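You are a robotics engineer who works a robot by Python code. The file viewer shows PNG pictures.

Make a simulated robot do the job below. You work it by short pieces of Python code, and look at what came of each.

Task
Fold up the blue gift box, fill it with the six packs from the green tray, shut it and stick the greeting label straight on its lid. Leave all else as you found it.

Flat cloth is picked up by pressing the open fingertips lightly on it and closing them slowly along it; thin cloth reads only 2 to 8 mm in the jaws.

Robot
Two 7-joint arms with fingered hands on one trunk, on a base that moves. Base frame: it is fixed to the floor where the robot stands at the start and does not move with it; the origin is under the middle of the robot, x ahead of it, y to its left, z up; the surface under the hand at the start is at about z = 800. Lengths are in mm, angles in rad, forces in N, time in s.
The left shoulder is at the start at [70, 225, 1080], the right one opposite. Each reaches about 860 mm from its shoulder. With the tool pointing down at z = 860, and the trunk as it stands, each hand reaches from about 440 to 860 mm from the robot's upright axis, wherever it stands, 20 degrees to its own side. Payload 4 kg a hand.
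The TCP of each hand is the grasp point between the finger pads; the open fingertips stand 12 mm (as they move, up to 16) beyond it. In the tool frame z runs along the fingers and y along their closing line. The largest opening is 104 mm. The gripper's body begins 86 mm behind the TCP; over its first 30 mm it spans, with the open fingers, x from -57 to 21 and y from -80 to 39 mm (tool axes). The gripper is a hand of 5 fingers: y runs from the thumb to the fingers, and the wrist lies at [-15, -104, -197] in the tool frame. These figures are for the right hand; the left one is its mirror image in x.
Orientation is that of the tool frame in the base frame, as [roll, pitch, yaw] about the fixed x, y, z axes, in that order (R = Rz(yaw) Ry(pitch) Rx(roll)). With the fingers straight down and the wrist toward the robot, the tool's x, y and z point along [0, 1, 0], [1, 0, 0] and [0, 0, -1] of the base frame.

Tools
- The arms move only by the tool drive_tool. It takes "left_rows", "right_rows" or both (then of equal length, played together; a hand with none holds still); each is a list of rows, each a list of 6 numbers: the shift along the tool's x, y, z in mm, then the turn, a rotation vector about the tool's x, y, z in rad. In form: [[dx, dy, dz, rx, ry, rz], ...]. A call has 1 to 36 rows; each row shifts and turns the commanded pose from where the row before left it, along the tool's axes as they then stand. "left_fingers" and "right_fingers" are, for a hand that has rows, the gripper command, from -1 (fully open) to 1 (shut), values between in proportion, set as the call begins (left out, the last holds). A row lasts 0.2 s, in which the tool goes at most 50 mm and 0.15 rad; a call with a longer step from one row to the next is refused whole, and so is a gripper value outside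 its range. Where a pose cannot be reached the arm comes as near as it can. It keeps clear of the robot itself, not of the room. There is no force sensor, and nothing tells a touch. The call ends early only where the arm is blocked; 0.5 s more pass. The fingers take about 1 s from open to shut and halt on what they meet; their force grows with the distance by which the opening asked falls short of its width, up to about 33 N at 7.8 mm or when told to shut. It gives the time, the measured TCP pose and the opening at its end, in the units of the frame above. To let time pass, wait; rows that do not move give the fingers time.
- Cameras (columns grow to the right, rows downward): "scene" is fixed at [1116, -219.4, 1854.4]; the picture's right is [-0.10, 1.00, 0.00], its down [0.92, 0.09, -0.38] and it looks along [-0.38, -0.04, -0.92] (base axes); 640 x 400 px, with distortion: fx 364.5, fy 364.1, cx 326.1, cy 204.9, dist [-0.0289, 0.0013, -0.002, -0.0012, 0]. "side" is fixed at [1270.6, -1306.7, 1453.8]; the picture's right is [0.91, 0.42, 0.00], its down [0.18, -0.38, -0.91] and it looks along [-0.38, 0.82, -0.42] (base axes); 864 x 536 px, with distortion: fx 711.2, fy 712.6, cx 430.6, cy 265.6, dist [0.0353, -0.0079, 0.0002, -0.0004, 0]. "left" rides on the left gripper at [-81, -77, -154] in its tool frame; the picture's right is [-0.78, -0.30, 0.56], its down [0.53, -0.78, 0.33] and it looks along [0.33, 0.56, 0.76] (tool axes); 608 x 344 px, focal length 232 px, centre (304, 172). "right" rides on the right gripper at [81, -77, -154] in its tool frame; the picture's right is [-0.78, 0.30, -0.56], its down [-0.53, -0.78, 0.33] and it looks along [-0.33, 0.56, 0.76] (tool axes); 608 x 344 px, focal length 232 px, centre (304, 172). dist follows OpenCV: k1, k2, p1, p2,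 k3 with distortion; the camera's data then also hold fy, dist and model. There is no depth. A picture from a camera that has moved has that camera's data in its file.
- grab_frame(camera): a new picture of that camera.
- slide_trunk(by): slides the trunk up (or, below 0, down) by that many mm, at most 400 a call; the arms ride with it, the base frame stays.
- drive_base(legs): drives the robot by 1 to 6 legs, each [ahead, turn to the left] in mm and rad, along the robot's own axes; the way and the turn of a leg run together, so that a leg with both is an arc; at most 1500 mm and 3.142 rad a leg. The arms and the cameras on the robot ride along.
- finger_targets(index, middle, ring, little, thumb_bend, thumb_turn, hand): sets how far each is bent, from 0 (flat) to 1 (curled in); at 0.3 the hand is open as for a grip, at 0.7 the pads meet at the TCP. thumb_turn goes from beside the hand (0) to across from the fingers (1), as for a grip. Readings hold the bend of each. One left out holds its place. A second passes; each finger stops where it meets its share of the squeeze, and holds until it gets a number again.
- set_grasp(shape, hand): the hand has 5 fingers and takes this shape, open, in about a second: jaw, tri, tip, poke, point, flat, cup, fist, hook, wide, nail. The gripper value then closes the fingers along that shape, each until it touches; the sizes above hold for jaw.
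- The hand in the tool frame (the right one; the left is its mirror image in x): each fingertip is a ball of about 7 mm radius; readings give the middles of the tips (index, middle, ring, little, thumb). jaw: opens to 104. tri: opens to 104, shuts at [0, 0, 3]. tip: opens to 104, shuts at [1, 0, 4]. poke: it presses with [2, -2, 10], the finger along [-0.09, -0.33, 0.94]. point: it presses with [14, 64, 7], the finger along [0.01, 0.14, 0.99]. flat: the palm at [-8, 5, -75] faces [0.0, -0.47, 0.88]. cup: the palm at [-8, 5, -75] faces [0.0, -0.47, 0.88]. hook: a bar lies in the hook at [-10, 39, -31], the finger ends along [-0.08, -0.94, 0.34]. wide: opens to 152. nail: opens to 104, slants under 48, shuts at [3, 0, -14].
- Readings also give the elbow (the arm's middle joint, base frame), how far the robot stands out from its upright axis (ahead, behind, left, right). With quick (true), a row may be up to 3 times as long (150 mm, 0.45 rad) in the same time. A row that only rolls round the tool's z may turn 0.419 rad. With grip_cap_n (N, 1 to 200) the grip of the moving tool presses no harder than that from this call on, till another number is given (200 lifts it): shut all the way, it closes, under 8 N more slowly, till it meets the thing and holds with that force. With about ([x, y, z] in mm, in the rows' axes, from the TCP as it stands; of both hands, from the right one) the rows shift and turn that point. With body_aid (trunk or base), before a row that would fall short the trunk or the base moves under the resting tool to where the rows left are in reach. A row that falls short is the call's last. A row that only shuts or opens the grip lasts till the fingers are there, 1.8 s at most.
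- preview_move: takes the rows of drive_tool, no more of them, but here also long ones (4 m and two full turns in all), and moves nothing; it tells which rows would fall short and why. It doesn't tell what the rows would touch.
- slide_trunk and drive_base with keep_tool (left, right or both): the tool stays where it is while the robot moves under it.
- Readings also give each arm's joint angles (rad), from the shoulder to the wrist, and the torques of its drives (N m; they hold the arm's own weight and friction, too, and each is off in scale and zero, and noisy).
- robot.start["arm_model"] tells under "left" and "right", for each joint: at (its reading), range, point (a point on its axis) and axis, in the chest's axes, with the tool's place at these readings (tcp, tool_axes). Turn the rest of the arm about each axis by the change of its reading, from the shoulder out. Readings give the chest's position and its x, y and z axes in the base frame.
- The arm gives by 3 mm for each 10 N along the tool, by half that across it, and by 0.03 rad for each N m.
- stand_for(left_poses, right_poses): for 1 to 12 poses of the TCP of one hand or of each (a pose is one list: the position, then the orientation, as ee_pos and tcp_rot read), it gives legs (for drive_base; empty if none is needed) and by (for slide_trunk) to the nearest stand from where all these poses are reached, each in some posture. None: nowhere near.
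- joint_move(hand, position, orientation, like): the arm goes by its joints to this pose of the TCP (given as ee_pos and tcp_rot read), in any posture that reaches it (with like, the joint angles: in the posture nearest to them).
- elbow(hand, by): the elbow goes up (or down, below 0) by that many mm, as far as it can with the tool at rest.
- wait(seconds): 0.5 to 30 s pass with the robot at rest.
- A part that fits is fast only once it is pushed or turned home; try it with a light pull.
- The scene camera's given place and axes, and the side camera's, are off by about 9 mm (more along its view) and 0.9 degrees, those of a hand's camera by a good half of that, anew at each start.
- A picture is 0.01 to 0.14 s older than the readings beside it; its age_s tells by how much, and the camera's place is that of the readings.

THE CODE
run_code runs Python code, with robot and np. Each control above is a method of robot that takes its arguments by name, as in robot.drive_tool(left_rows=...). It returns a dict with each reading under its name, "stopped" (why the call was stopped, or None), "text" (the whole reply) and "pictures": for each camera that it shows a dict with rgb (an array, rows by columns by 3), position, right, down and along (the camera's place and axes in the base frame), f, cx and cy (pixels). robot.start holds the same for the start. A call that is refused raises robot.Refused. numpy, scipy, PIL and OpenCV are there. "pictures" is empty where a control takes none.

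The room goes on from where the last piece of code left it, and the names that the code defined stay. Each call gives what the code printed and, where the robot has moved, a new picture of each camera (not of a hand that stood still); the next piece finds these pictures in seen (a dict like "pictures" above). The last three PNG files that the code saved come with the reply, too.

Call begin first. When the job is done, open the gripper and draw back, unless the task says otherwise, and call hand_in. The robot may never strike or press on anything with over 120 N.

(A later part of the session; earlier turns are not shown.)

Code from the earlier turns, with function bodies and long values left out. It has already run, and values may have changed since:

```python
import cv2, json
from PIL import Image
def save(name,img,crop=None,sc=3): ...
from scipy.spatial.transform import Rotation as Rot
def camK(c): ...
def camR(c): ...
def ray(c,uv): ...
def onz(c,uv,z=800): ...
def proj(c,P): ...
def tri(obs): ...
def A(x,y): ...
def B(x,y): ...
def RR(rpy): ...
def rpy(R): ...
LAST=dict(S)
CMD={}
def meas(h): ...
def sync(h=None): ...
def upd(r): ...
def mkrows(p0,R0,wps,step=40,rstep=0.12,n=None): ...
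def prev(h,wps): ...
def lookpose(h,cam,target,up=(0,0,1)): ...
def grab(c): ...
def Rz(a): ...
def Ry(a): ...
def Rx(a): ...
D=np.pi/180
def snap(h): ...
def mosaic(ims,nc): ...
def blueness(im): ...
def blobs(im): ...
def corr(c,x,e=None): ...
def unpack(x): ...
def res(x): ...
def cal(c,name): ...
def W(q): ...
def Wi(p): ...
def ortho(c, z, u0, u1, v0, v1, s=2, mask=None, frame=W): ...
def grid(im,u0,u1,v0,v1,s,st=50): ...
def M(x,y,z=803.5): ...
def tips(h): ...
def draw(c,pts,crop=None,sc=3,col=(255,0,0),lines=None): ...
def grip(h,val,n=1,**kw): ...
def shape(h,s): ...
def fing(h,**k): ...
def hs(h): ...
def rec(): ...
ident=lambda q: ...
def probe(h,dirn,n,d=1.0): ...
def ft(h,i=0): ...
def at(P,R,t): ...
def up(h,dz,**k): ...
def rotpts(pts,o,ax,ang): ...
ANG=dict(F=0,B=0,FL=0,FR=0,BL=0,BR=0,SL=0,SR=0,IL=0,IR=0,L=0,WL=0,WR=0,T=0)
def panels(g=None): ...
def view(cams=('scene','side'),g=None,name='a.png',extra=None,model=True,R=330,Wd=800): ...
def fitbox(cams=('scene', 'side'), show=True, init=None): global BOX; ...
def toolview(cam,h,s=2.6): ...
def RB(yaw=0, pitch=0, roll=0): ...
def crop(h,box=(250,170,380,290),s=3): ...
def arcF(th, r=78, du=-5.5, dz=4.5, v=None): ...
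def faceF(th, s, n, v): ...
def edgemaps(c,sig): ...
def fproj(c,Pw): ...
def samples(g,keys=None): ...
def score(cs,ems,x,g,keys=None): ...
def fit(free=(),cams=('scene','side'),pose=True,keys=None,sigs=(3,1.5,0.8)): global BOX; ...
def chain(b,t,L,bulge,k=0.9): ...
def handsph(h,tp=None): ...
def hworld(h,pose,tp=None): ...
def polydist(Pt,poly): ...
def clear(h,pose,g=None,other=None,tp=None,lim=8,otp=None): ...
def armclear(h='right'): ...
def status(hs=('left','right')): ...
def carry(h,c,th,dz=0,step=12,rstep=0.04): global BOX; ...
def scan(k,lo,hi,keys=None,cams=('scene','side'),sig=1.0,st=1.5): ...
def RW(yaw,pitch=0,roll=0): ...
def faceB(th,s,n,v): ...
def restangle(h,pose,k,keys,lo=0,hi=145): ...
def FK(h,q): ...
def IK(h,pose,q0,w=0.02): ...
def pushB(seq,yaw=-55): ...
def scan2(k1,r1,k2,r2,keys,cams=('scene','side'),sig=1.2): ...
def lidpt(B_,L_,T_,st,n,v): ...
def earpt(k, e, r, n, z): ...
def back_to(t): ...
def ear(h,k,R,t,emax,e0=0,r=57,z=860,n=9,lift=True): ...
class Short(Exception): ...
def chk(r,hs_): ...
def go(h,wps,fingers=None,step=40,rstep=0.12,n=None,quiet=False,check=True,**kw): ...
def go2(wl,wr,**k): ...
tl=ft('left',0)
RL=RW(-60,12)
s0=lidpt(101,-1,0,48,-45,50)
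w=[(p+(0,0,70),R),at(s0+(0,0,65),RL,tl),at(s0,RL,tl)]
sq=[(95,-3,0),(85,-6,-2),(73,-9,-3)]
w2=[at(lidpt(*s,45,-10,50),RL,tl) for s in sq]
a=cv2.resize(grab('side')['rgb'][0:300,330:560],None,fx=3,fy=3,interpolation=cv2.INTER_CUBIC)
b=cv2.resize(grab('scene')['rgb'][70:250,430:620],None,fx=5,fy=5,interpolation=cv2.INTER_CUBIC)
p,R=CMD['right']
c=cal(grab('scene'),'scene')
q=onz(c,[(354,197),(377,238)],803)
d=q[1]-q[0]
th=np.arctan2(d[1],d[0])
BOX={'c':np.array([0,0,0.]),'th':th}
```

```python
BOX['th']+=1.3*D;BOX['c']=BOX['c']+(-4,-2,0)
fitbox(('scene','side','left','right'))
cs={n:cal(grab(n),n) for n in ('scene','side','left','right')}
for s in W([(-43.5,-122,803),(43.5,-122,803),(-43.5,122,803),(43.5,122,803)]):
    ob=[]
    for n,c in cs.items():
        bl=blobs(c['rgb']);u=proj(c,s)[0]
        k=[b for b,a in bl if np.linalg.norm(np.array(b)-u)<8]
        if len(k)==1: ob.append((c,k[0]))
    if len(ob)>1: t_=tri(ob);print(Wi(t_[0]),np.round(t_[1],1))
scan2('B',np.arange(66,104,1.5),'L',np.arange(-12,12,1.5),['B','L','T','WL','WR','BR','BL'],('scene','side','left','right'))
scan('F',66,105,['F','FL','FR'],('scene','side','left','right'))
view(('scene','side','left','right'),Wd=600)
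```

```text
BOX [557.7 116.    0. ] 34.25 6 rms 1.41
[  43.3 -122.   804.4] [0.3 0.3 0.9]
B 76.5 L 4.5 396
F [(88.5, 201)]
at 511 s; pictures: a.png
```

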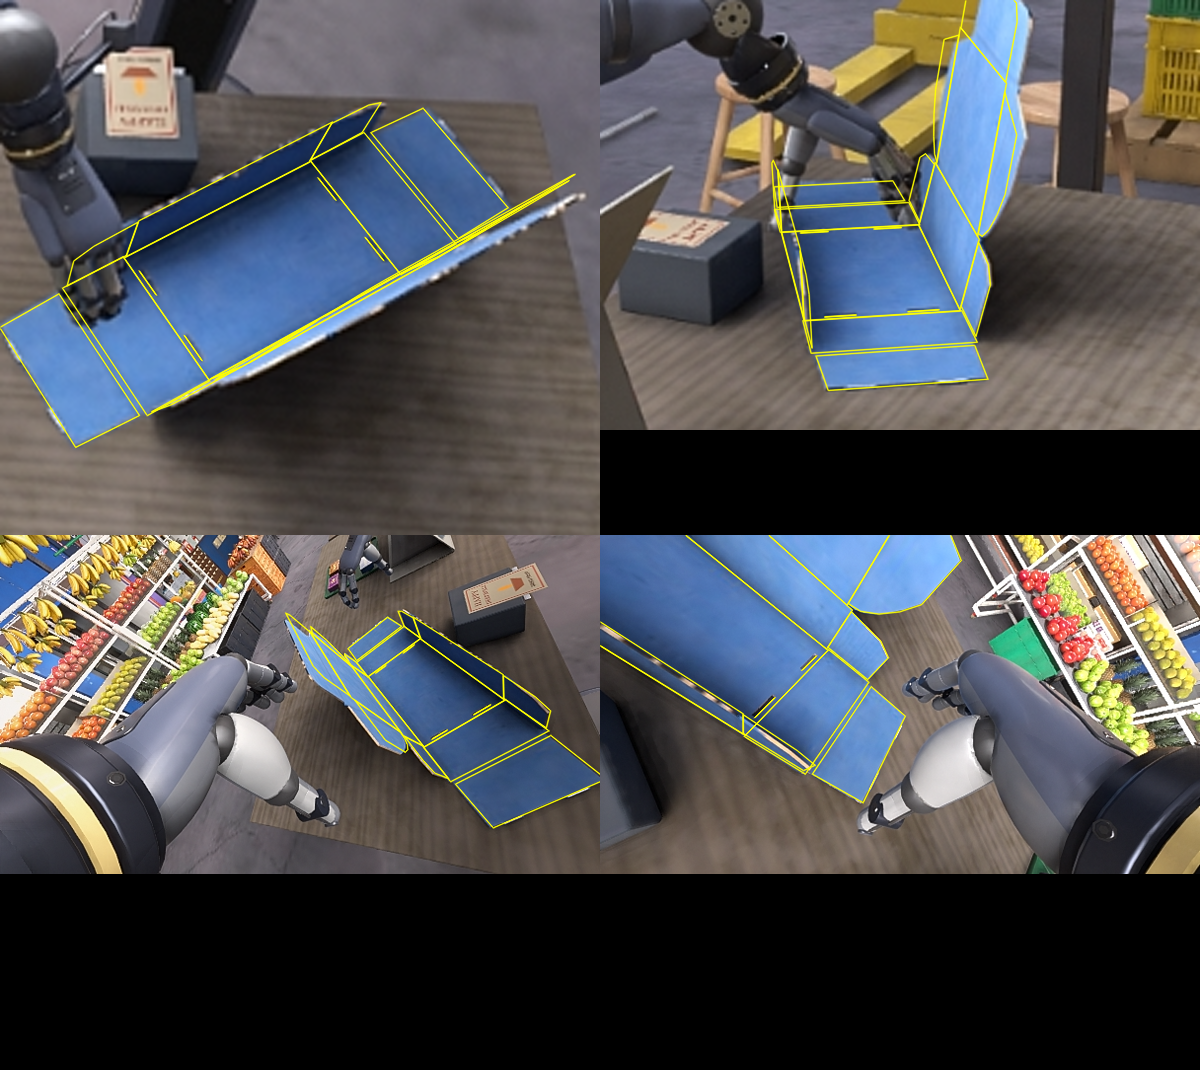

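```python
status()
ANG.update(B=78,L=1,F=88.5)
grip('right',0.1)
RRt=RB(0);g=(W((-84,30,866)),RRt)
print(clear('right',g,lim=15))
save_=dict(BOX);wp=[]
for c,th in (((620,150),30),((660,145),1)):
    BOX={'c':np.array([*c,0.]),'th':th*D};wp.append((W((-84,30,866)),RB(0)))
BOX=save_
r=prev('right',[(np.array([520,-20,960.]),RRt),(g[0]+(0,0,60),RRt),g]+wp)
```

```text
L [ 165.5  232.  1155.9] err [0.1 0.8 1.5] [ 0.   0.3 -0.1] j [ 1.   1.  -0.1  1.8  1.8 -1.7 -0.3] elb [ 338.  608. 1078.] 
R [ -56.6 -234.3  950.3] err [-0.2  2.4  0.3] [ 0.3 -0.  -0.1] j [ 1.6  1.1 -1.7  1.9  1.5 -0.9  0.2] elb [ 352. -406. 1164.] board 112
{}
every row is in reach
right fingertips at the last pose, as now bent (base frame): [[606.0, 183.0, 864.0], [606.0, 166.0, 864.0], [608.0, 149.0, 868.0], [609.0, 135.0, 880.0], [546.0, 176.0, 865.0]]
at 515 s; pictures: scene, right, side
```

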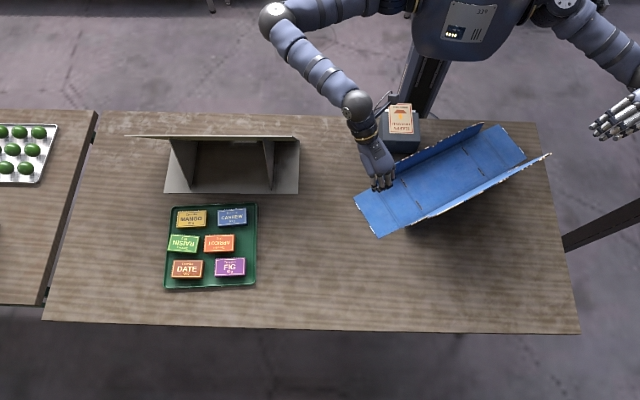

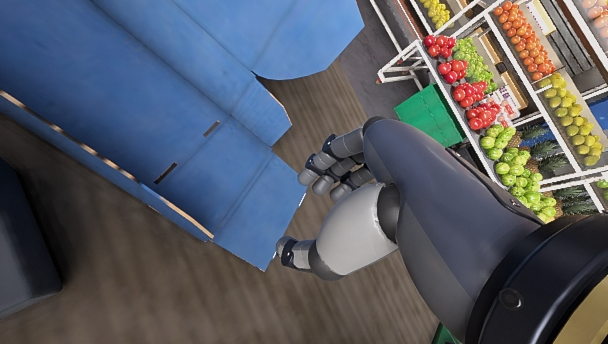

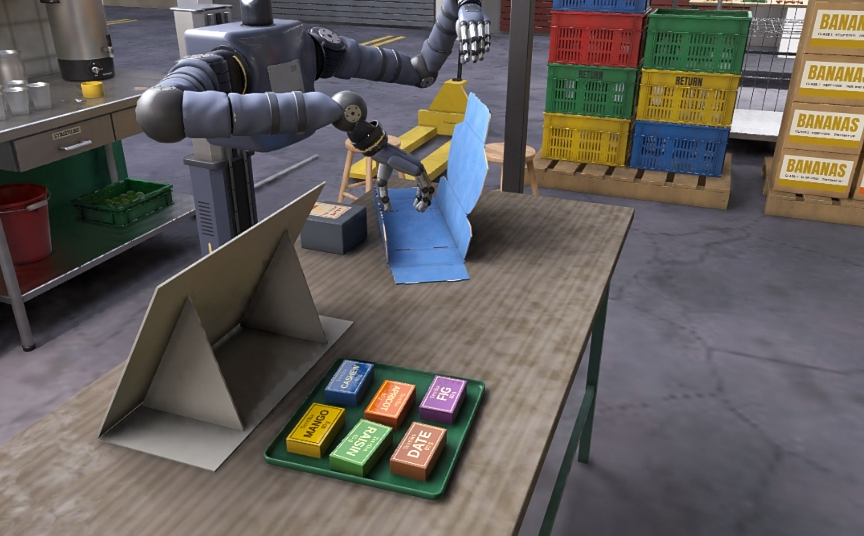

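```python
go('right',[(np.array([520,-20,960.]),RRt),(g[0]+(0,0,60),RRt)]);go('right',[g],step=20)
grip('right',1,grip_cap_n=22)
carry('right',(620,150),30,dz=-1);carry('right',(660,145),0,dz=-1)
grip('right',0.1);up('right',70,step=20,quiet=True)
go('right',[(np.array([600,-80,980.]),RW(38))],fingers=-1)
def refit(cams=('scene','side','right'),walls=True):
    fit((),cams,keys=['base','SL','SR','IL','IR','s1L','s2L','s1R','s2R'],sigs=(4,2,1))
    if walls:
        scan2('B',np.arange(70,108,1.5),'L',np.arange(-6,8,1.5),['B','L','T','WL','WR','BR','BL'],cams)
        scan('F',75,105,['F','FL','FR'],cams)
refit(('scene','side','right','left'));view(('side','right'),Wd=500)
```

```text
R [-82.8  31.7 929.2] err [1.2 1.7 3.2] [ 0.3  0.1 -0.1] j [ 1.6  0.5 -1.7  2.4  0.8 -1.3  1.4] elb [ 474. -276. 1151.] board 127
R [-82.6  32.6 868.3] err [1.4 2.6 2.3] [0.4 0.1 0.1] j [ 1.4  0.5 -1.8  2.4  0.6 -1.3  1.4] elb [ 471. -272. 1113.] board 114
R [-82.8  33.4 866.3] err [1.2 3.4 1.3] [ 0.6 -0.1 -0.2] j [ 1.4  0.4 -1.8  2.1  0.7 -1.3  1.4] elb [ 488. -236. 1109.] board 118
R [-85.3  31.8 865.5] err [-1.3  1.8  1.5] [0.6 0.2 0.2] j [ 1.4  0.1 -1.7  1.9  0.7 -1.6  1.8] elb [ 506. -145. 1094.] board 173
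R [ -60.6 -222.5  981.9] err [-0.6  2.5  1.9] [ 0.8 -0.4 -0.1] j [ 1.6  1.1 -1.5  2.1  1.4 -1.   0.4] elb [ 344. -409. 1156.] board 158
BOX [646.4 142. ] -3.87 {} 434
B 77.5 L -3.0 339
F [(97.5, 270), (78.0, 220)]
at 534 s; pictures: scene, right, side, a.png
```

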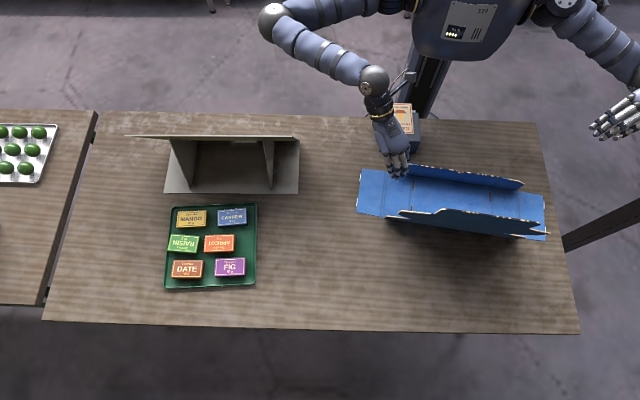

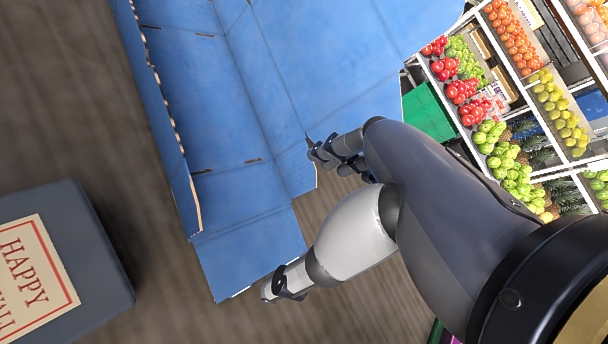

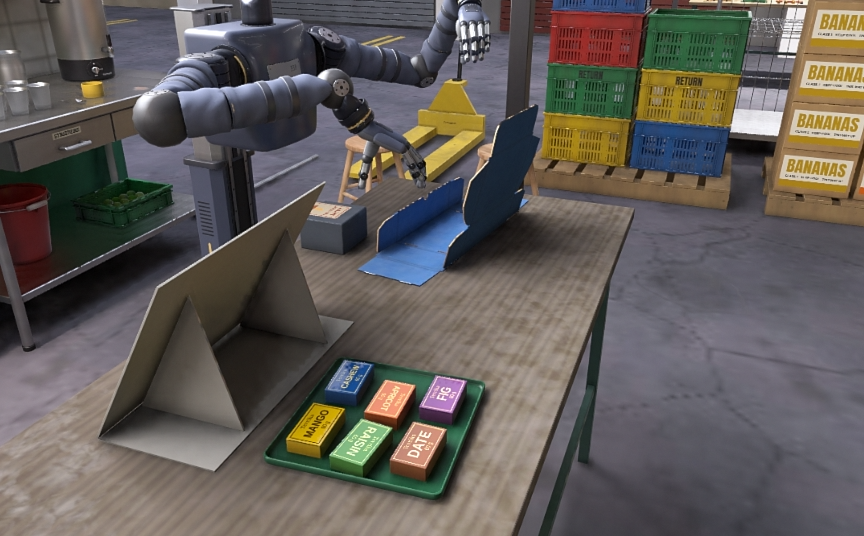

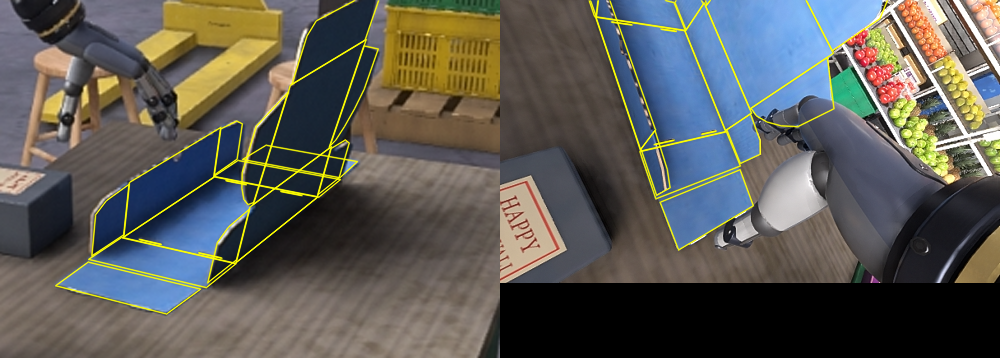

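```python
def blend(h,k=0.7):
    p,R=CMD[h];pm,Rm=meas(h)
    CMD[h]=(p+k*(pm-p),Rot.from_rotvec(k*Rot.from_matrix(Rm@R.T).as_rotvec()).as_matrix()@R)
blend('left');blend('right')
shape('left','jaw');grip('left',-1);tl=ft('left',0)
ANG.update(B=76,L=-1,F=96)
RRt=RB(42);hold=(W((-22,-230,805)),RRt)
RL=RW(-58,12)
st=lidpt(76,-1,0,50,42,70)
pre=[at(st+(-100,120,110),RL,tl),at(st+(0,0,70),RL,tl),at(st,RL,tl)]
seq=[(82,2,0),(92,5,1),(102,7,2),(112,8,2),(119,8,2)]
pl_=[at(lidpt(*s,45,9,65),RL,tl) for s in seq]
print([clear('left',w,None,hold) for w in pre],clear('right',hold,dict(B=120,L=8),lim=4))
r=prev('left',pre+pl_);assert 'every row' in r['text']
go('right',[(hold[0]+(0,0,100),RRt),(hold[0]+(0,0,25),RRt)],quiet=True);blend('right');go('right',[hold],step=10)
go('left',pre);go('left',pl_,step=20)
upd(robot.wait(seconds=5))
scan2('B',np.arange(108,132,2),'L',np.arange(0,20,2),['B','L','WL','WR','BR','BL'],('scene','side','right'))
go('left',pl_[::-1][1:]+[pre[2]],step=20)
scan2('B',np.arange(78,104,1.5),'L',np.arange(-6,8,1.5),['B','L','T','WL','WR','BR','BL'],('scene','side','right'))
view(('side','right'),Wd=500)
```

```text
[{'hands i3-palm': 474}, {'hands i3-palm': 405}, {'hands i3-palm': 366}] {'SR:i3': -8, 'SR:m3': -7, 'SR:r3': -4, 'IR:t3': -7, 'IR:r3': -4, 'tab:m3': -6, 'tab:i3': -5, 'tab:t3': -3, 'tab:r3': -2}
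every row is in reach
left fingertips at the last pose, as now bent (base frame): [[575.0, 214.0, 1043.0], [590.0, 222.0, 1042.0], [604.0, 231.0, 1046.0], [613.0, 245.0, 1064.0], [519.0, 315.0, 1019.0]]
R [ -20.2 -229.5  813.2] err [1.8 0.5 8.2] [ 0.6 -1.4 -0.2] j [ 1.2  1.  -1.6  2.   0.9 -0.7  0.5] elb [ 352. -398. 1094.] board 100
L [ 167.1  123.7 1066.5] err [0.6 2.3 2.9] [-0.  -0.2  0.1] j [ 1.3  0.4 -0.6  1.   1.3 -1.4 -0.7] elb [ 490.  440. 1101.] 
L [-102.8  116.9 1033.3] err [1.8 0.6 1.1] [-0.  -0.3  0.1] j [ 0.7  0.9 -0.3  2.2  1.5 -1.4 -0. ] elb [ 330.  587. 1012.] 
B 122 L 4 254
L [ 167.6  123.1 1064.8] err [1.  1.7 1.2] [-0.1  0.1  0.1] j [ 1.3  0.4 -0.6  1.   1.3 -1.4 -0.7] elb [ 487.  439. 1098.] 
B 90.0 L 4.5 298
at 558 s; pictures: scene, right, left, side, a.png
```

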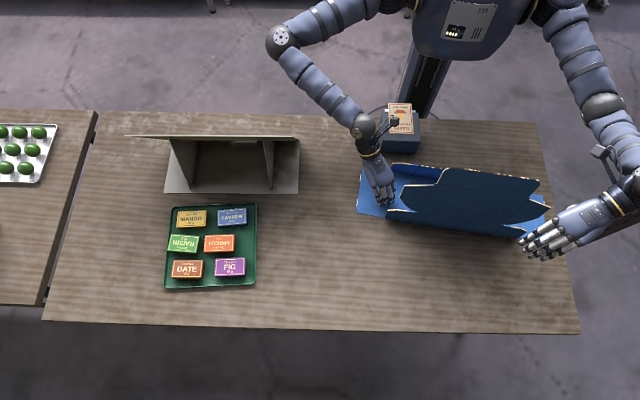

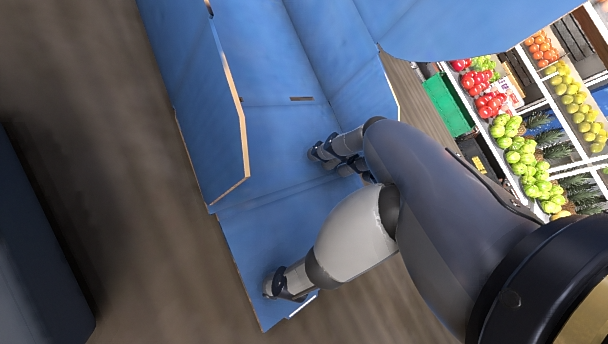

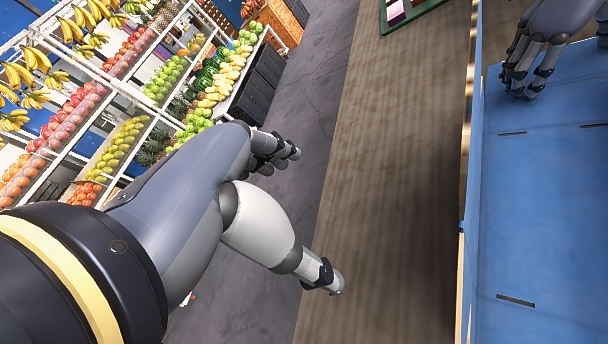

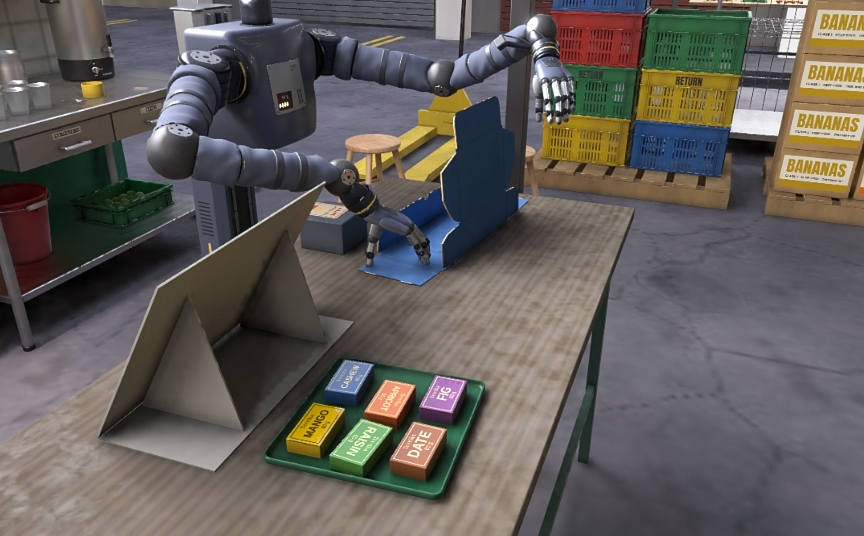

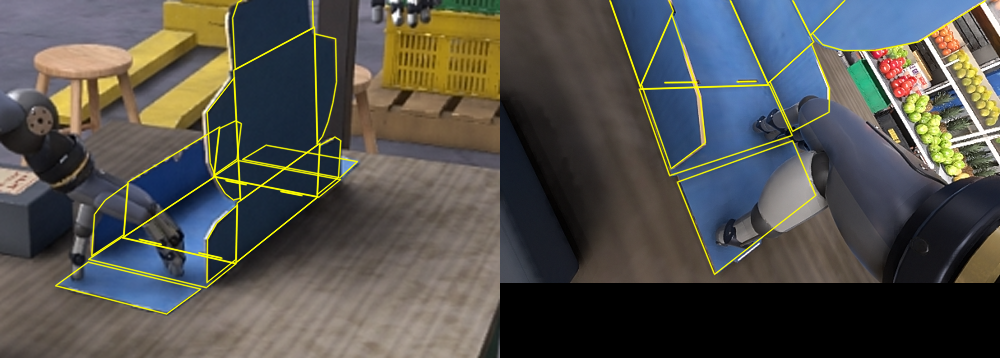

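```python
ANG.update(B=92,L=2,F=96)
p,R=CMD['left'];go('left',[(p+(0,130,20),R),(W((-30,330,1020)),RB(-35,5))],quiet=True)
up('right',25,step=15,quiet=True);p,R=CMD['right'];go('right',[(p+(0,-15,100),R)],quiet=True)
shape('left','point');grip('left',-1);hs('left');tl=ft('left',0)
blend('left');blend('right')
RRt=RB(78);hold=(W((-12,-50,805)),RRt)
print(clear('right',hold,lim=12))
RL=RB(-30,-8)
for k in ('FL','BL'):
    for e,n in ((0,22),(0,9),(30,9),(60,9),(90,9),(120,9)):
        print(k,e,clear('left',at(earpt(k,e,58,n,860),RL,tl),{k:e,**({'FL':88} if k=='BL' else {})},hold,lim=6))
r=prev('right',[(hold[0]+(0,0,115),RRt),hold])
r=prev('left',[at(earpt(k,e,58,9,860),RL,tl) for k in ('FL','BL') for e in (0,60,120)])
```

```text
left point 95.8 [0.3, 1.0, 1.0, 1.0, 1.0, 0.88] [[-14.0, 61.8, 0.1], [10.0, -6.7, -57.6], [24.6, -10.4, -63.1], [37.1, -9.6, -66.3], [-17.5, 30.5, -27.3]]
{'base:i3': -8, 'base:t3': -7, 'base:m3': -7, 'base:r3': -6, 'base:m2': 7, 'base:i2': 8, 'base:r2': 11, 'SR:t3': 11, 'tab:m3': -6, 'tab:i3': -5, 'tab:t3': -4, 'tab:r3': -2, 'tab:m2': 11, 'tab:i2': 11}
FL 0 {'hands i2-i1': 179}
FL 0 {'FL:i2': -3, 'FL:i3': -3, 'hands i2-i1': 174}
FL 30 {'FL:i3': -2, 'FL:i2': -1, 'hands i2-i1': 162}
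FL 60 {'FL:i3': -2, 'FL:i2': 2, 'hands i2-i1': 140}
FL 90 {'FL:i3': -1, 'FL:i2': 4, 'hands i2-i1': 113}
FL 120 {'FL:i3': 0, 'FL:i2': 5, 'hands i3-i1': 84}
BL 0 {'WL:palm': 1, 'WL:i1': 4, 'hands i2-l2': 170}
BL 0 {'BL:i3': 1, 'BL:i2': 5, 'WL:palm': -3, 'WL:i1': -1, 'hands i2-l2': 167}
BL 30 {'BL:i3': 1, 'BL:i2': 3, 'hands i2-l2': 158}
BL 60 {'BL:i3': 0, 'BL:i2': 0, 'hands i2-l2': 139}
BL 90 {'BL:i2': -2, 'BL:i3': -2, 'hands i3-m1': 112}
BL 120 {'BL:i2': -4, 'BL:i3': -4, 'hands i2-l1': 83}
every row is in reach
right fingertips at the last pose, as now bent (base frame): [[642.0, 149.0, 800.0], [658.0, 146.0, 799.0], [674.0, 143.0, 803.0], [688.0, 135.0, 822.0], [616.0, 35.0, 802.0]]
every row is in reach
left fingertips at the last pose, as now bent (base frame): [[678.0, 244.0, 862.0], [641.0, 298.0, 929.0], [648.0, 311.0, 934.0], [655.0, 321.0, 938.0], [654.0, 257.0, 893.0]]
at 567 s; pictures: scene, right, left, side
```

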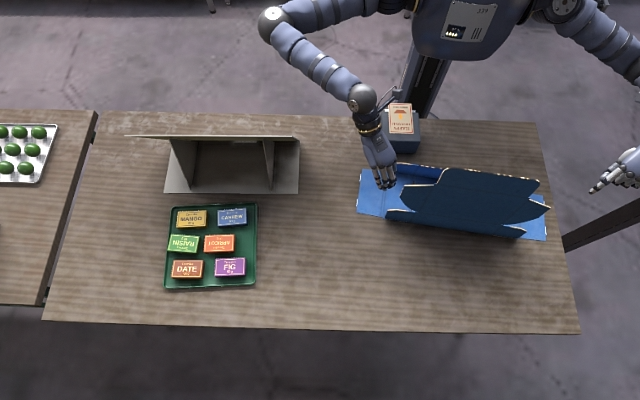

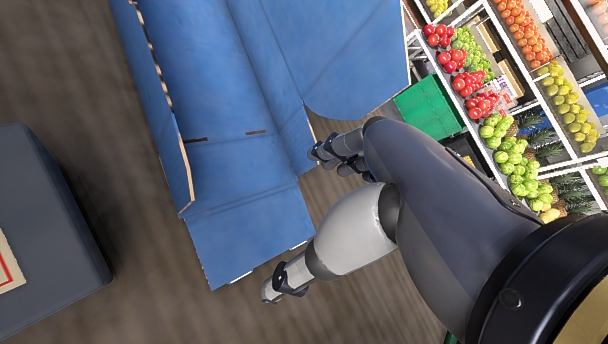

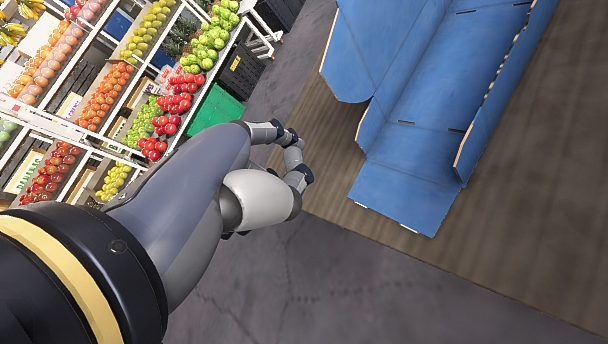

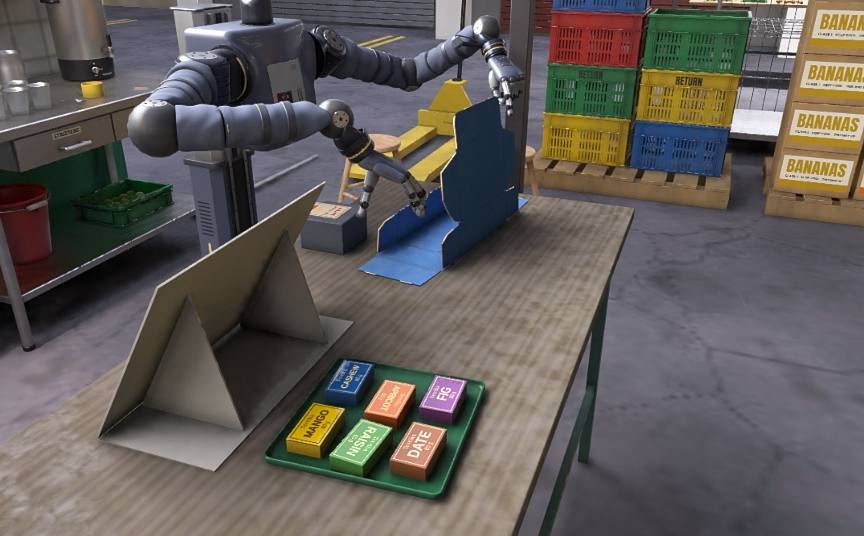

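```python
hold=(W((-12,-15,805)),RRt)
go('right',[(hold[0]+(0,0,115),RRt),(hold[0]+(0,0,25),RRt)],quiet=True);blend('right');go('right',[hold],step=10)
def ear(h,k,R,t,emax,e0=0,r=58,z=860,n=9,start=True,hold_s=3):
    if start:
        s=at(earpt(k,e0,r,24,z),R,t)
        go(h,[(s[0]+(0,0,50),R)],quiet=True);blend(h);go(h,[s],step=20,quiet=True)
    es=list(np.arange(e0,emax-5,15))+[emax]
    go(h,[at(earpt(k,e,r,n,z),R,t) for e in es],step=10)
    upd(robot.wait(seconds=hold_s))
    scan(k,emax-25,emax+20,None,('left','right'),st=2)
    go(h,[at(earpt(k,e,r,n,z),R,t) for e in np.linspace(emax,62,5)[1:]],step=10,quiet=True)
    scan(k,55,115,None,('left','right'))
RL=RB(-30,-7)
ear('left','FL',RL,tl,112)
view(('left','right'),Wd=700)
```

```text
R [-10.  -14.  813.2] err [2.  1.  8.2] [ 1.  -0.7  0.2] j [ 1.3  0.4 -1.6  1.5  1.4 -0.7 -0.2] elb [ 472. -244. 1063.] board 109
L [-63.8 155.  868.2] err [0.6 0.1 0.6] [ 0.  -0.2  0.1] j [ 0.6  0.8 -0.6  2.1  0.9 -1.4  0.2] elb [324. 558. 973.] 
FL [(105.0, 7), (127.0, 5), (123.0, 5)]
FL [(59.5, 8), (68.5, 7), (91.0, 4)]
at 583 s; pictures: scene, right, left, side, a.png
```

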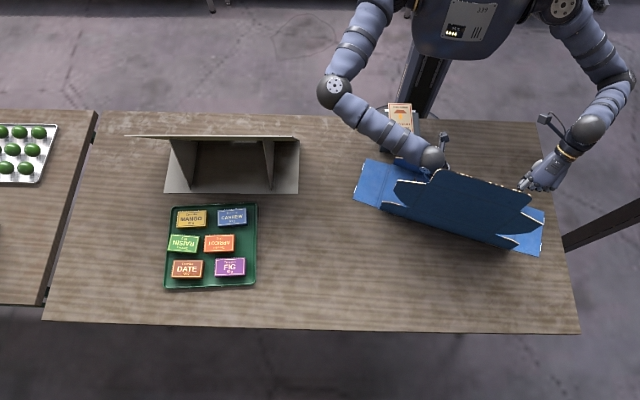

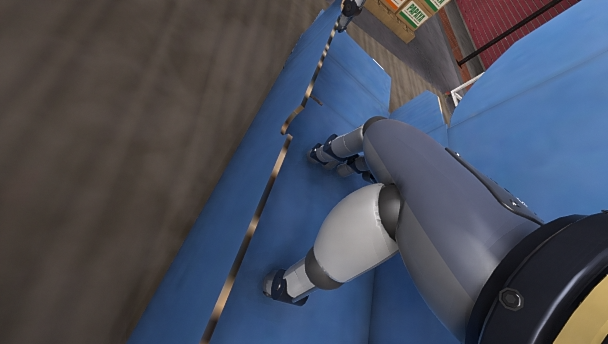

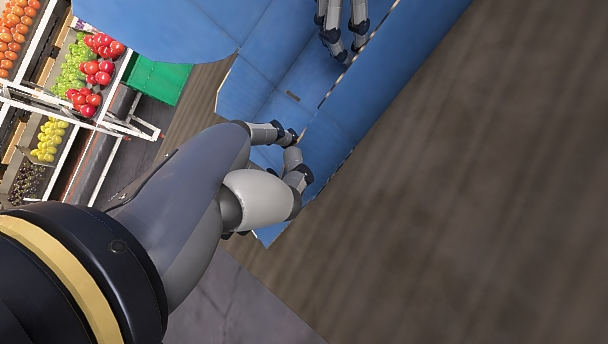

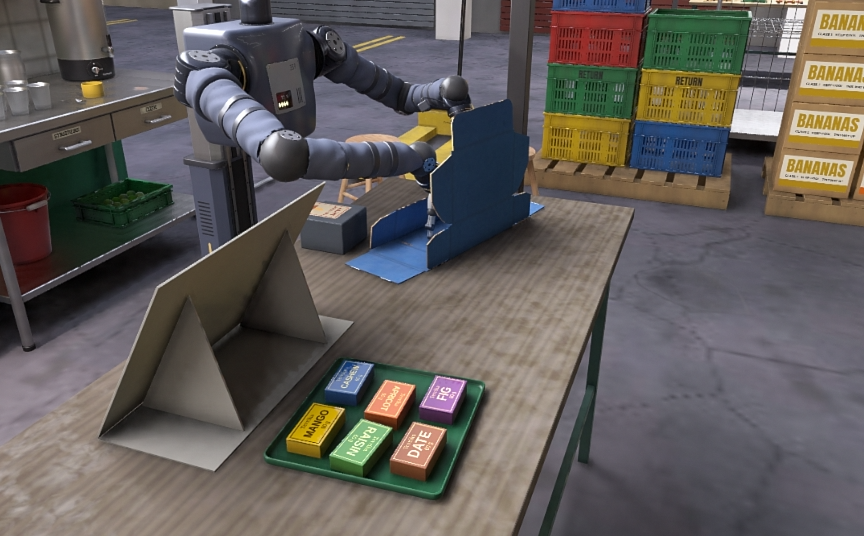

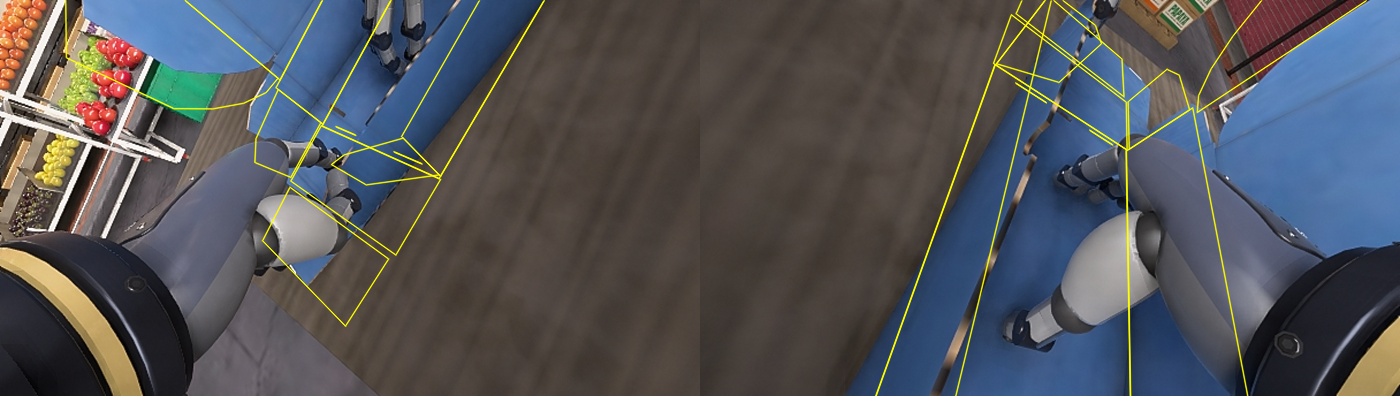

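```python
hs('left');print(LAST['left_joint torques'])
p,R=CMD['left'];go('left',[(p+(-55,15,0),R),(p+(-70,60,30),R)],step=12)
BOX['th']=-13*D;BOX['c']=BOX['c']+(5,0,0);ANG.update(FL=0,B=92,L=2)
refit(('scene','side','right','left'),walls=False)
scan2('F',np.arange(85,125,1.5),'FL',np.arange(-6,40,3),['F','FL','FR'],('scene','side','right','left'))
view(('left','right'),Wd=700)
```

```text
left point 0.0 [0.29, 1.0, 1.0, 1.0, 1.0, 0.88] [[-13.9, 63.0, 0.0], [10.0, -6.7, -57.6], [24.6, -10.4, -63.1], [37.1, -9.6, -66.3], [-17.5, 30.5, -27.3]]
[9.72, 8.54, 6.11, 1.36, 0.03, 0.81, -0.26]
L [-147.6  259.6  897.8] err [0.9 1.  0.2] [ 0.1 -0.1  0.1] j [ 0.2  1.4 -0.3  2.2  1.3 -1.1  0.1] elb [ 211.  653. 1103.] 
BOX [651.9 140.2] -11.54 {} 319
F 85.0 FL -3 159
at 590 s; pictures: scene, right, left, side, a.png
```

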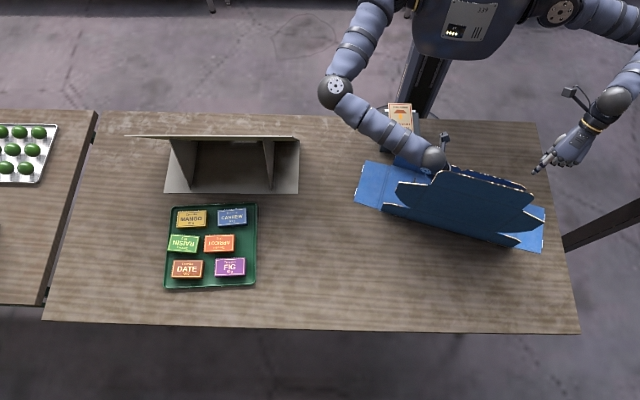

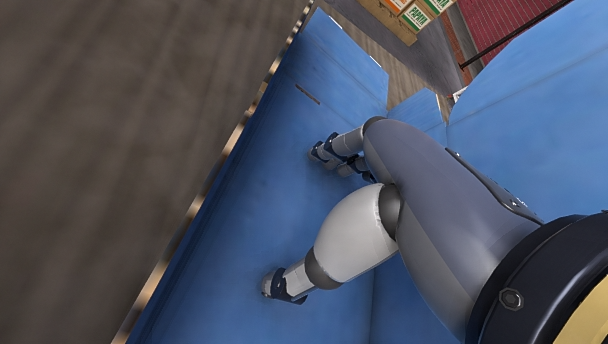

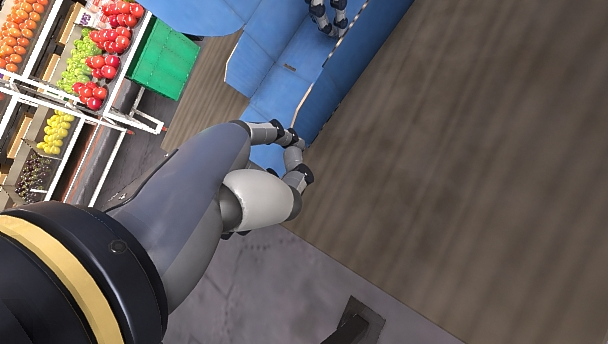

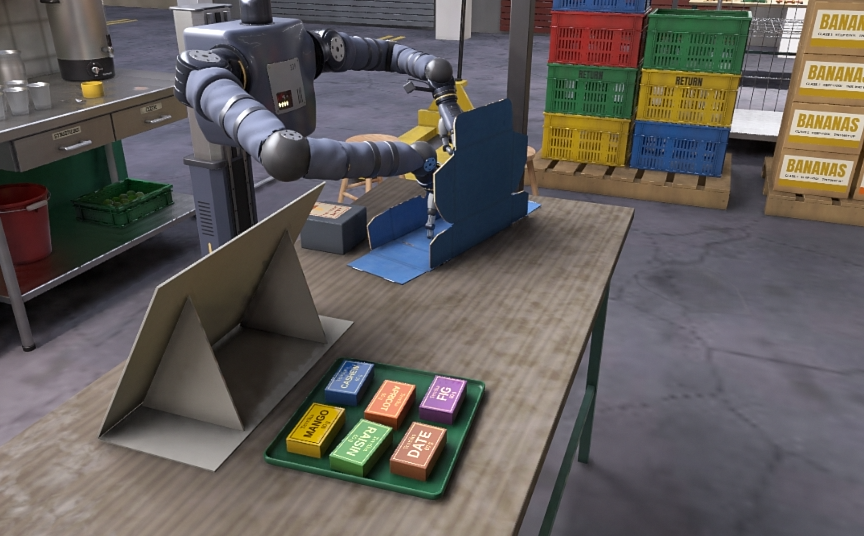

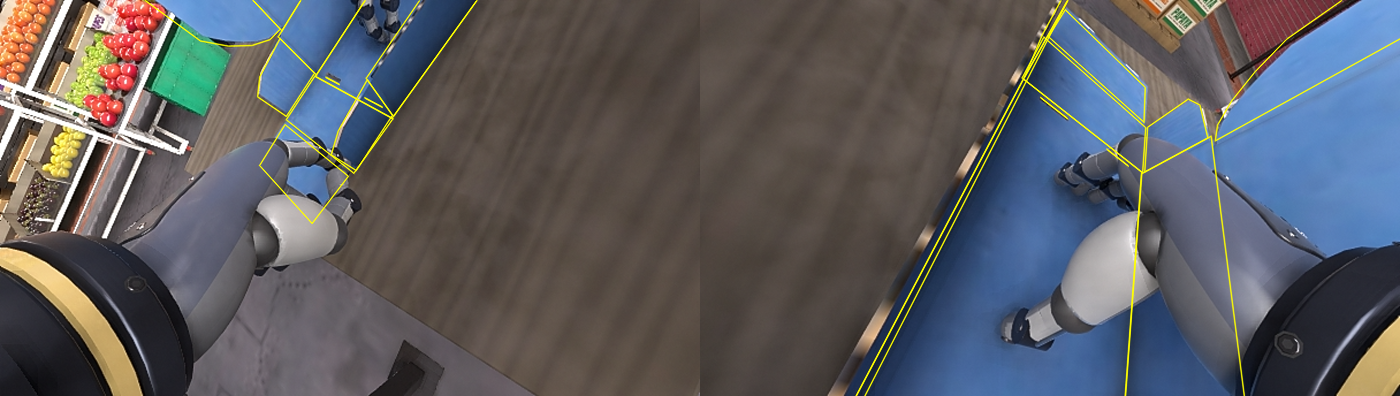

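```python
ANG.update(F=85,FL=0)
up('right',18,step=10,quiet=True)
RRt=RB(90,0,0)
# lean the hand's top toward the front wall
RRt=Rz(BOX['th'])@Ry(-4*D)@Rz(-BOX['th'])@RRt
hold=(W((-62,10,804.5)),RRt)
print(clear('right',hold,dict(F=82,FL=115),lim=6))
RL=RB(-60,-7)
for e,n in ((0,22),(0,9),(30,9),(60,9),(90,9),(118,9)):
    ANG['F']=83;print(e,clear('left',at(earpt('FL',e,64,n,855),RL,tl),{'FL':e},hold,lim=6))
w=[(W((-35,10,824)),RRt),(hold[0]+(0,0,16),RRt)]
r=prev('right',w+[hold]);assert 'every row' in r['text']
go('right',w,step=12);go('right',[hold],step=8)
refit(('scene','side','right','left'),walls=False);scan('F',70,100,['F','FL','FR'],('scene','side','right','left'))
view(('left','right'),Wd=700)
```

```text
{'base:t3': -8, 'base:i3': -7, 'base:m3': -6, 'base:r3': -5, 'base:m2': 5, 'F:palm': -1, 'F:i1': 1, 'F:t1': 2, 'F:i2': 2, 'F:i3': 3, 'tab:m3': -7, 'tab:i3': -5, 'tab:t3': -5, 'tab:r3': -1}
0 {'hands i2-i1': 108}
0 {'FL:i2': -6, 'FL:i3': -6, 'hands i2-i1': 105}
30 {'FL:i2': -8, 'FL:i3': -8, 'hands i2-l1': 96}
60 {'FL:i2': -8, 'FL:i3': -8, 'hands i2-l1': 70}
90 {'FL:i2': -6, 'FL:i3': -6, 'hands i2-l1': 38}
118 {'FL:i2': -3, 'FL:i3': -3, 'hands i2-l1': 8}
every row is in reach
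right fingertips at the last pose, as now bent (base frame): [[599.0, 219.0, 800.0], [616.0, 216.0, 800.0], [632.0, 216.0, 806.0], [645.0, 209.0, 826.0], [582.0, 105.0, 803.0]]
R [-61.4  10.8 820.1] err [ 0.6  0.8 -0.4] [ 0.1 -0.2  0.2] j [ 1.3  0.4 -1.7  1.7  1.3 -0.8 -0. ] elb [ 482. -233. 1072.] board 112
R [-62.   10.6 810.8] err [0.  0.6 6.3] [ 1.3 -0.8  0.2] j [ 1.3  0.4 -1.7  1.7  1.2 -0.7 -0.1] elb [ 480. -232. 1066.] board 112
BOX [650.4 134.1] -11.89 {} 331
F [(83.5, 172)]
at 597 s; pictures: scene, right, side, a.png
```

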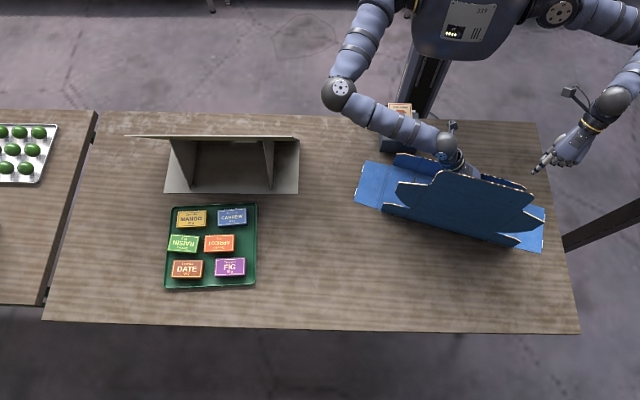

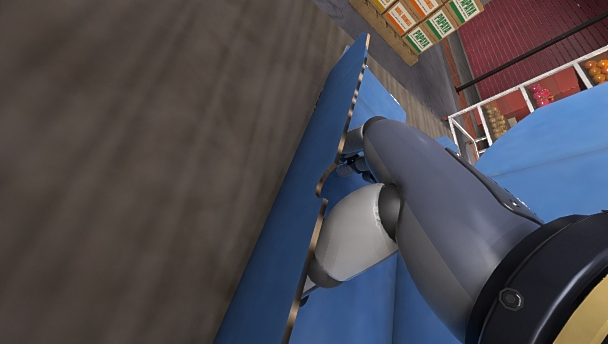

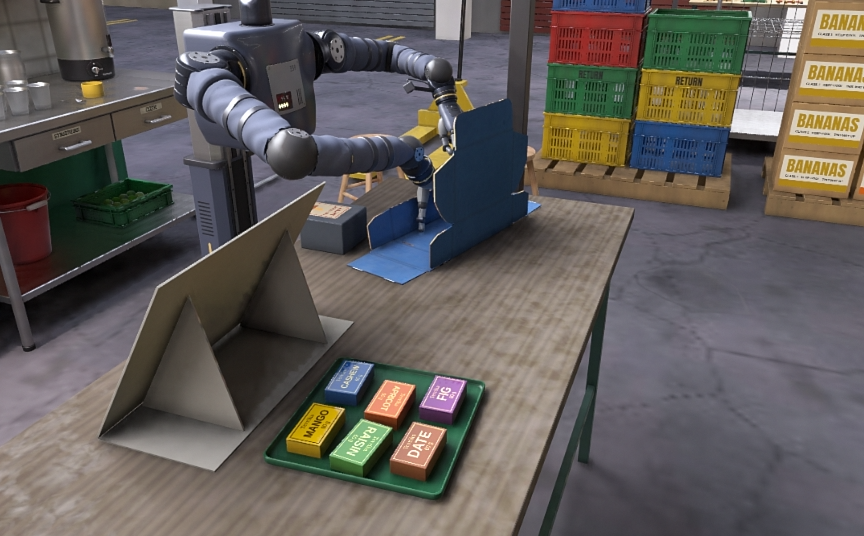

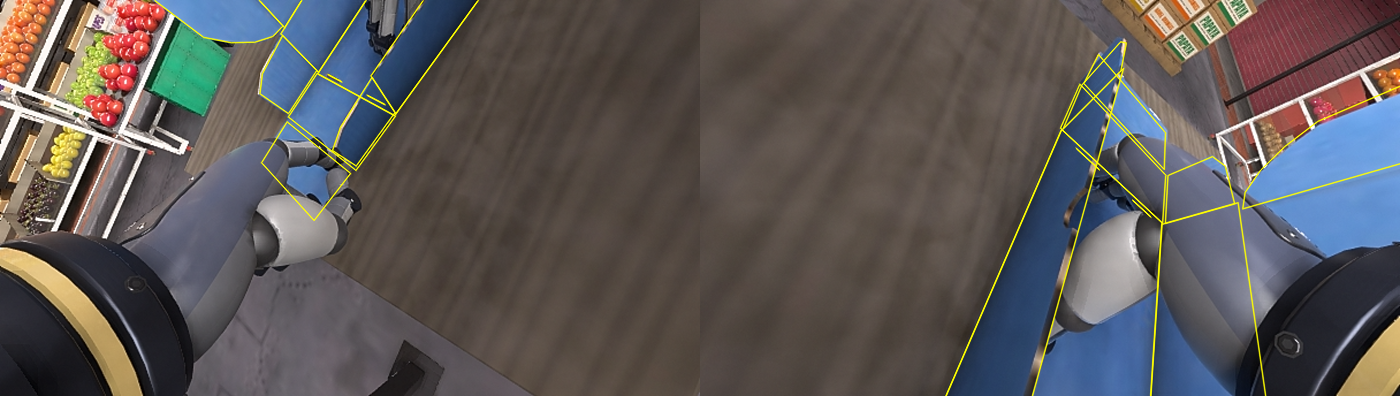

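```python
BOX['c']=np.array([651,137.5,0])
s=at(earpt('FL',0,63,28,855),RL,tl)
go('left',[(s[0]+(0,0,45),RL)],quiet=True);blend('left');go('left',[s],step=20,quiet=True)
ims=[]
for e in (0,15,30,50):
    go('left',[at(earpt('FL',e,63,11,855),RL,tl)],step=8,quiet=True);print(e,LAST['left_joint torques'],ft('left'))
    ims.append(np.vstack([cv2.resize(grab('right')['rgb'][0:130,290:450],None,fx=2.5,fy=2.5),cv2.resize(grab('left')['rgb'][40:200,220:380],None,fx=2.5,fy=2.5)]))
Image.fromarray(np.hstack(ims)).save('a.png')
```

```text
0 [10.77, 9.32, 6.26, 1.58, 0.42, 0.57, -0.16] [-13.9  63.    0. ]
15 [11.8, 8.7, 6.36, 1.73, 0.36, 0.77, -0.21] [-13.9  61.8   0.2]
30 [12.86, 7.66, 6.26, 2.05, 0.49, 0.82, -0.1] [-13.2  61.7   0. ]
50 [13.15, 7.21, 6.07, 2.12, 0.5, 0.76, -0.13] [-14.1  60.8   0. ]
at 607 s; pictures: scene, left, side, a.png
```

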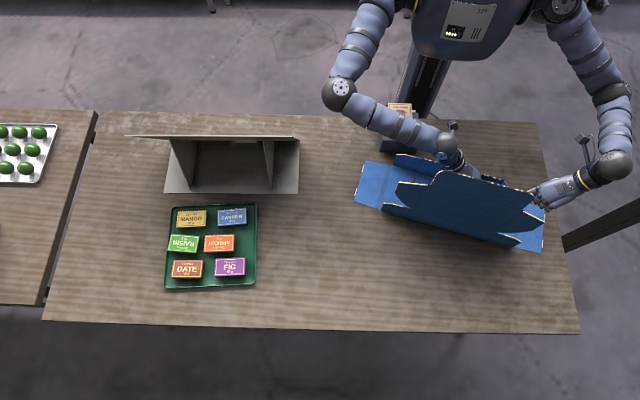

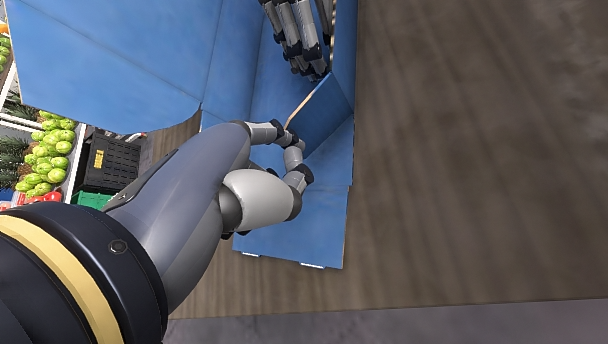

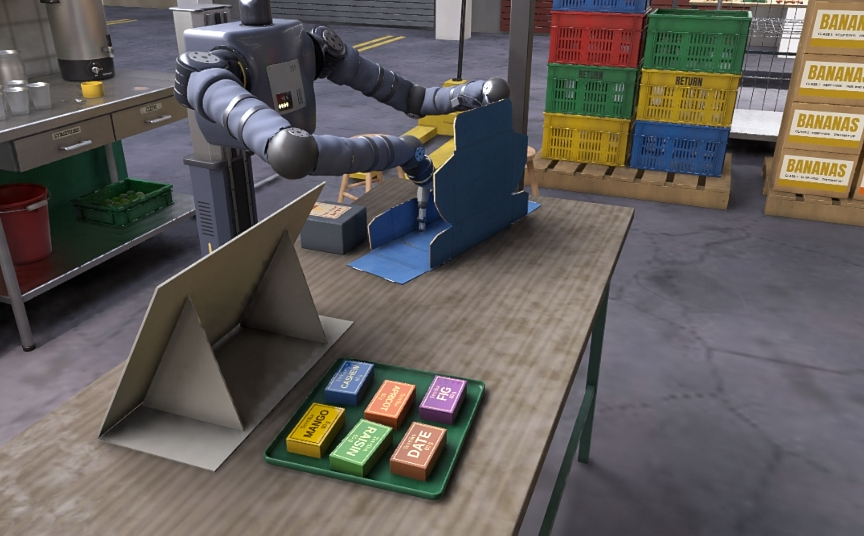

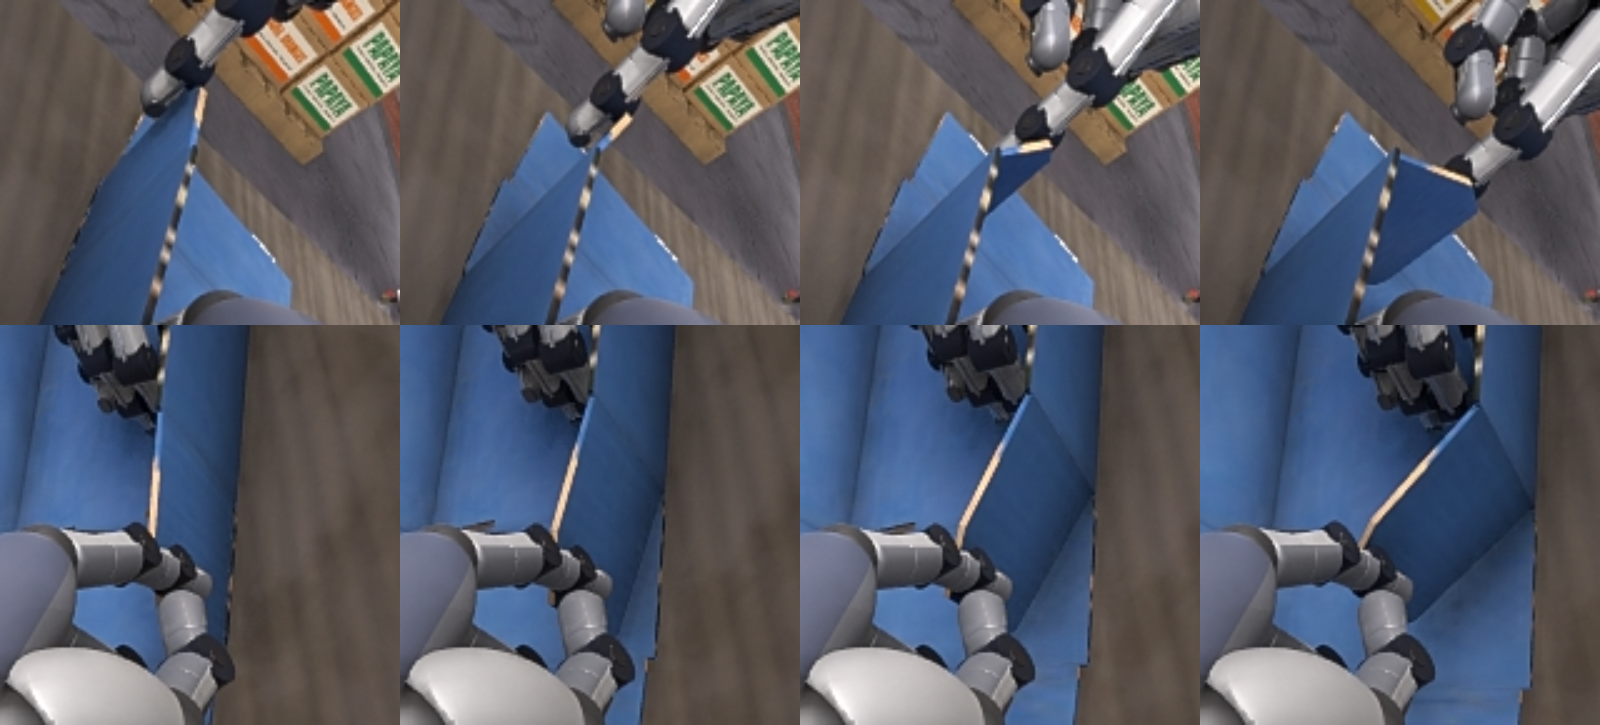

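```python
ear('left','FL',RL,tl,113,e0=60,r=62,z=857,n=10,start=False,hold_s=4)
view(('left','right'),Wd=700)
```

```text
L [-45.8 171.2 864.3] err [-0.1  0.8 -0.3] [0.2 0.  0.2] j [ 0.8  0.7 -0.6  1.7  1.3 -1.5 -0.7] elb [372. 537. 985.] 
FL [(114.0, 22), (120.0, 20), (128.0, 19)]
FL [(82.0, 25), (58.0, 11), (68.5, 9)]
at 618 s; pictures: scene, left, side, a.png
```

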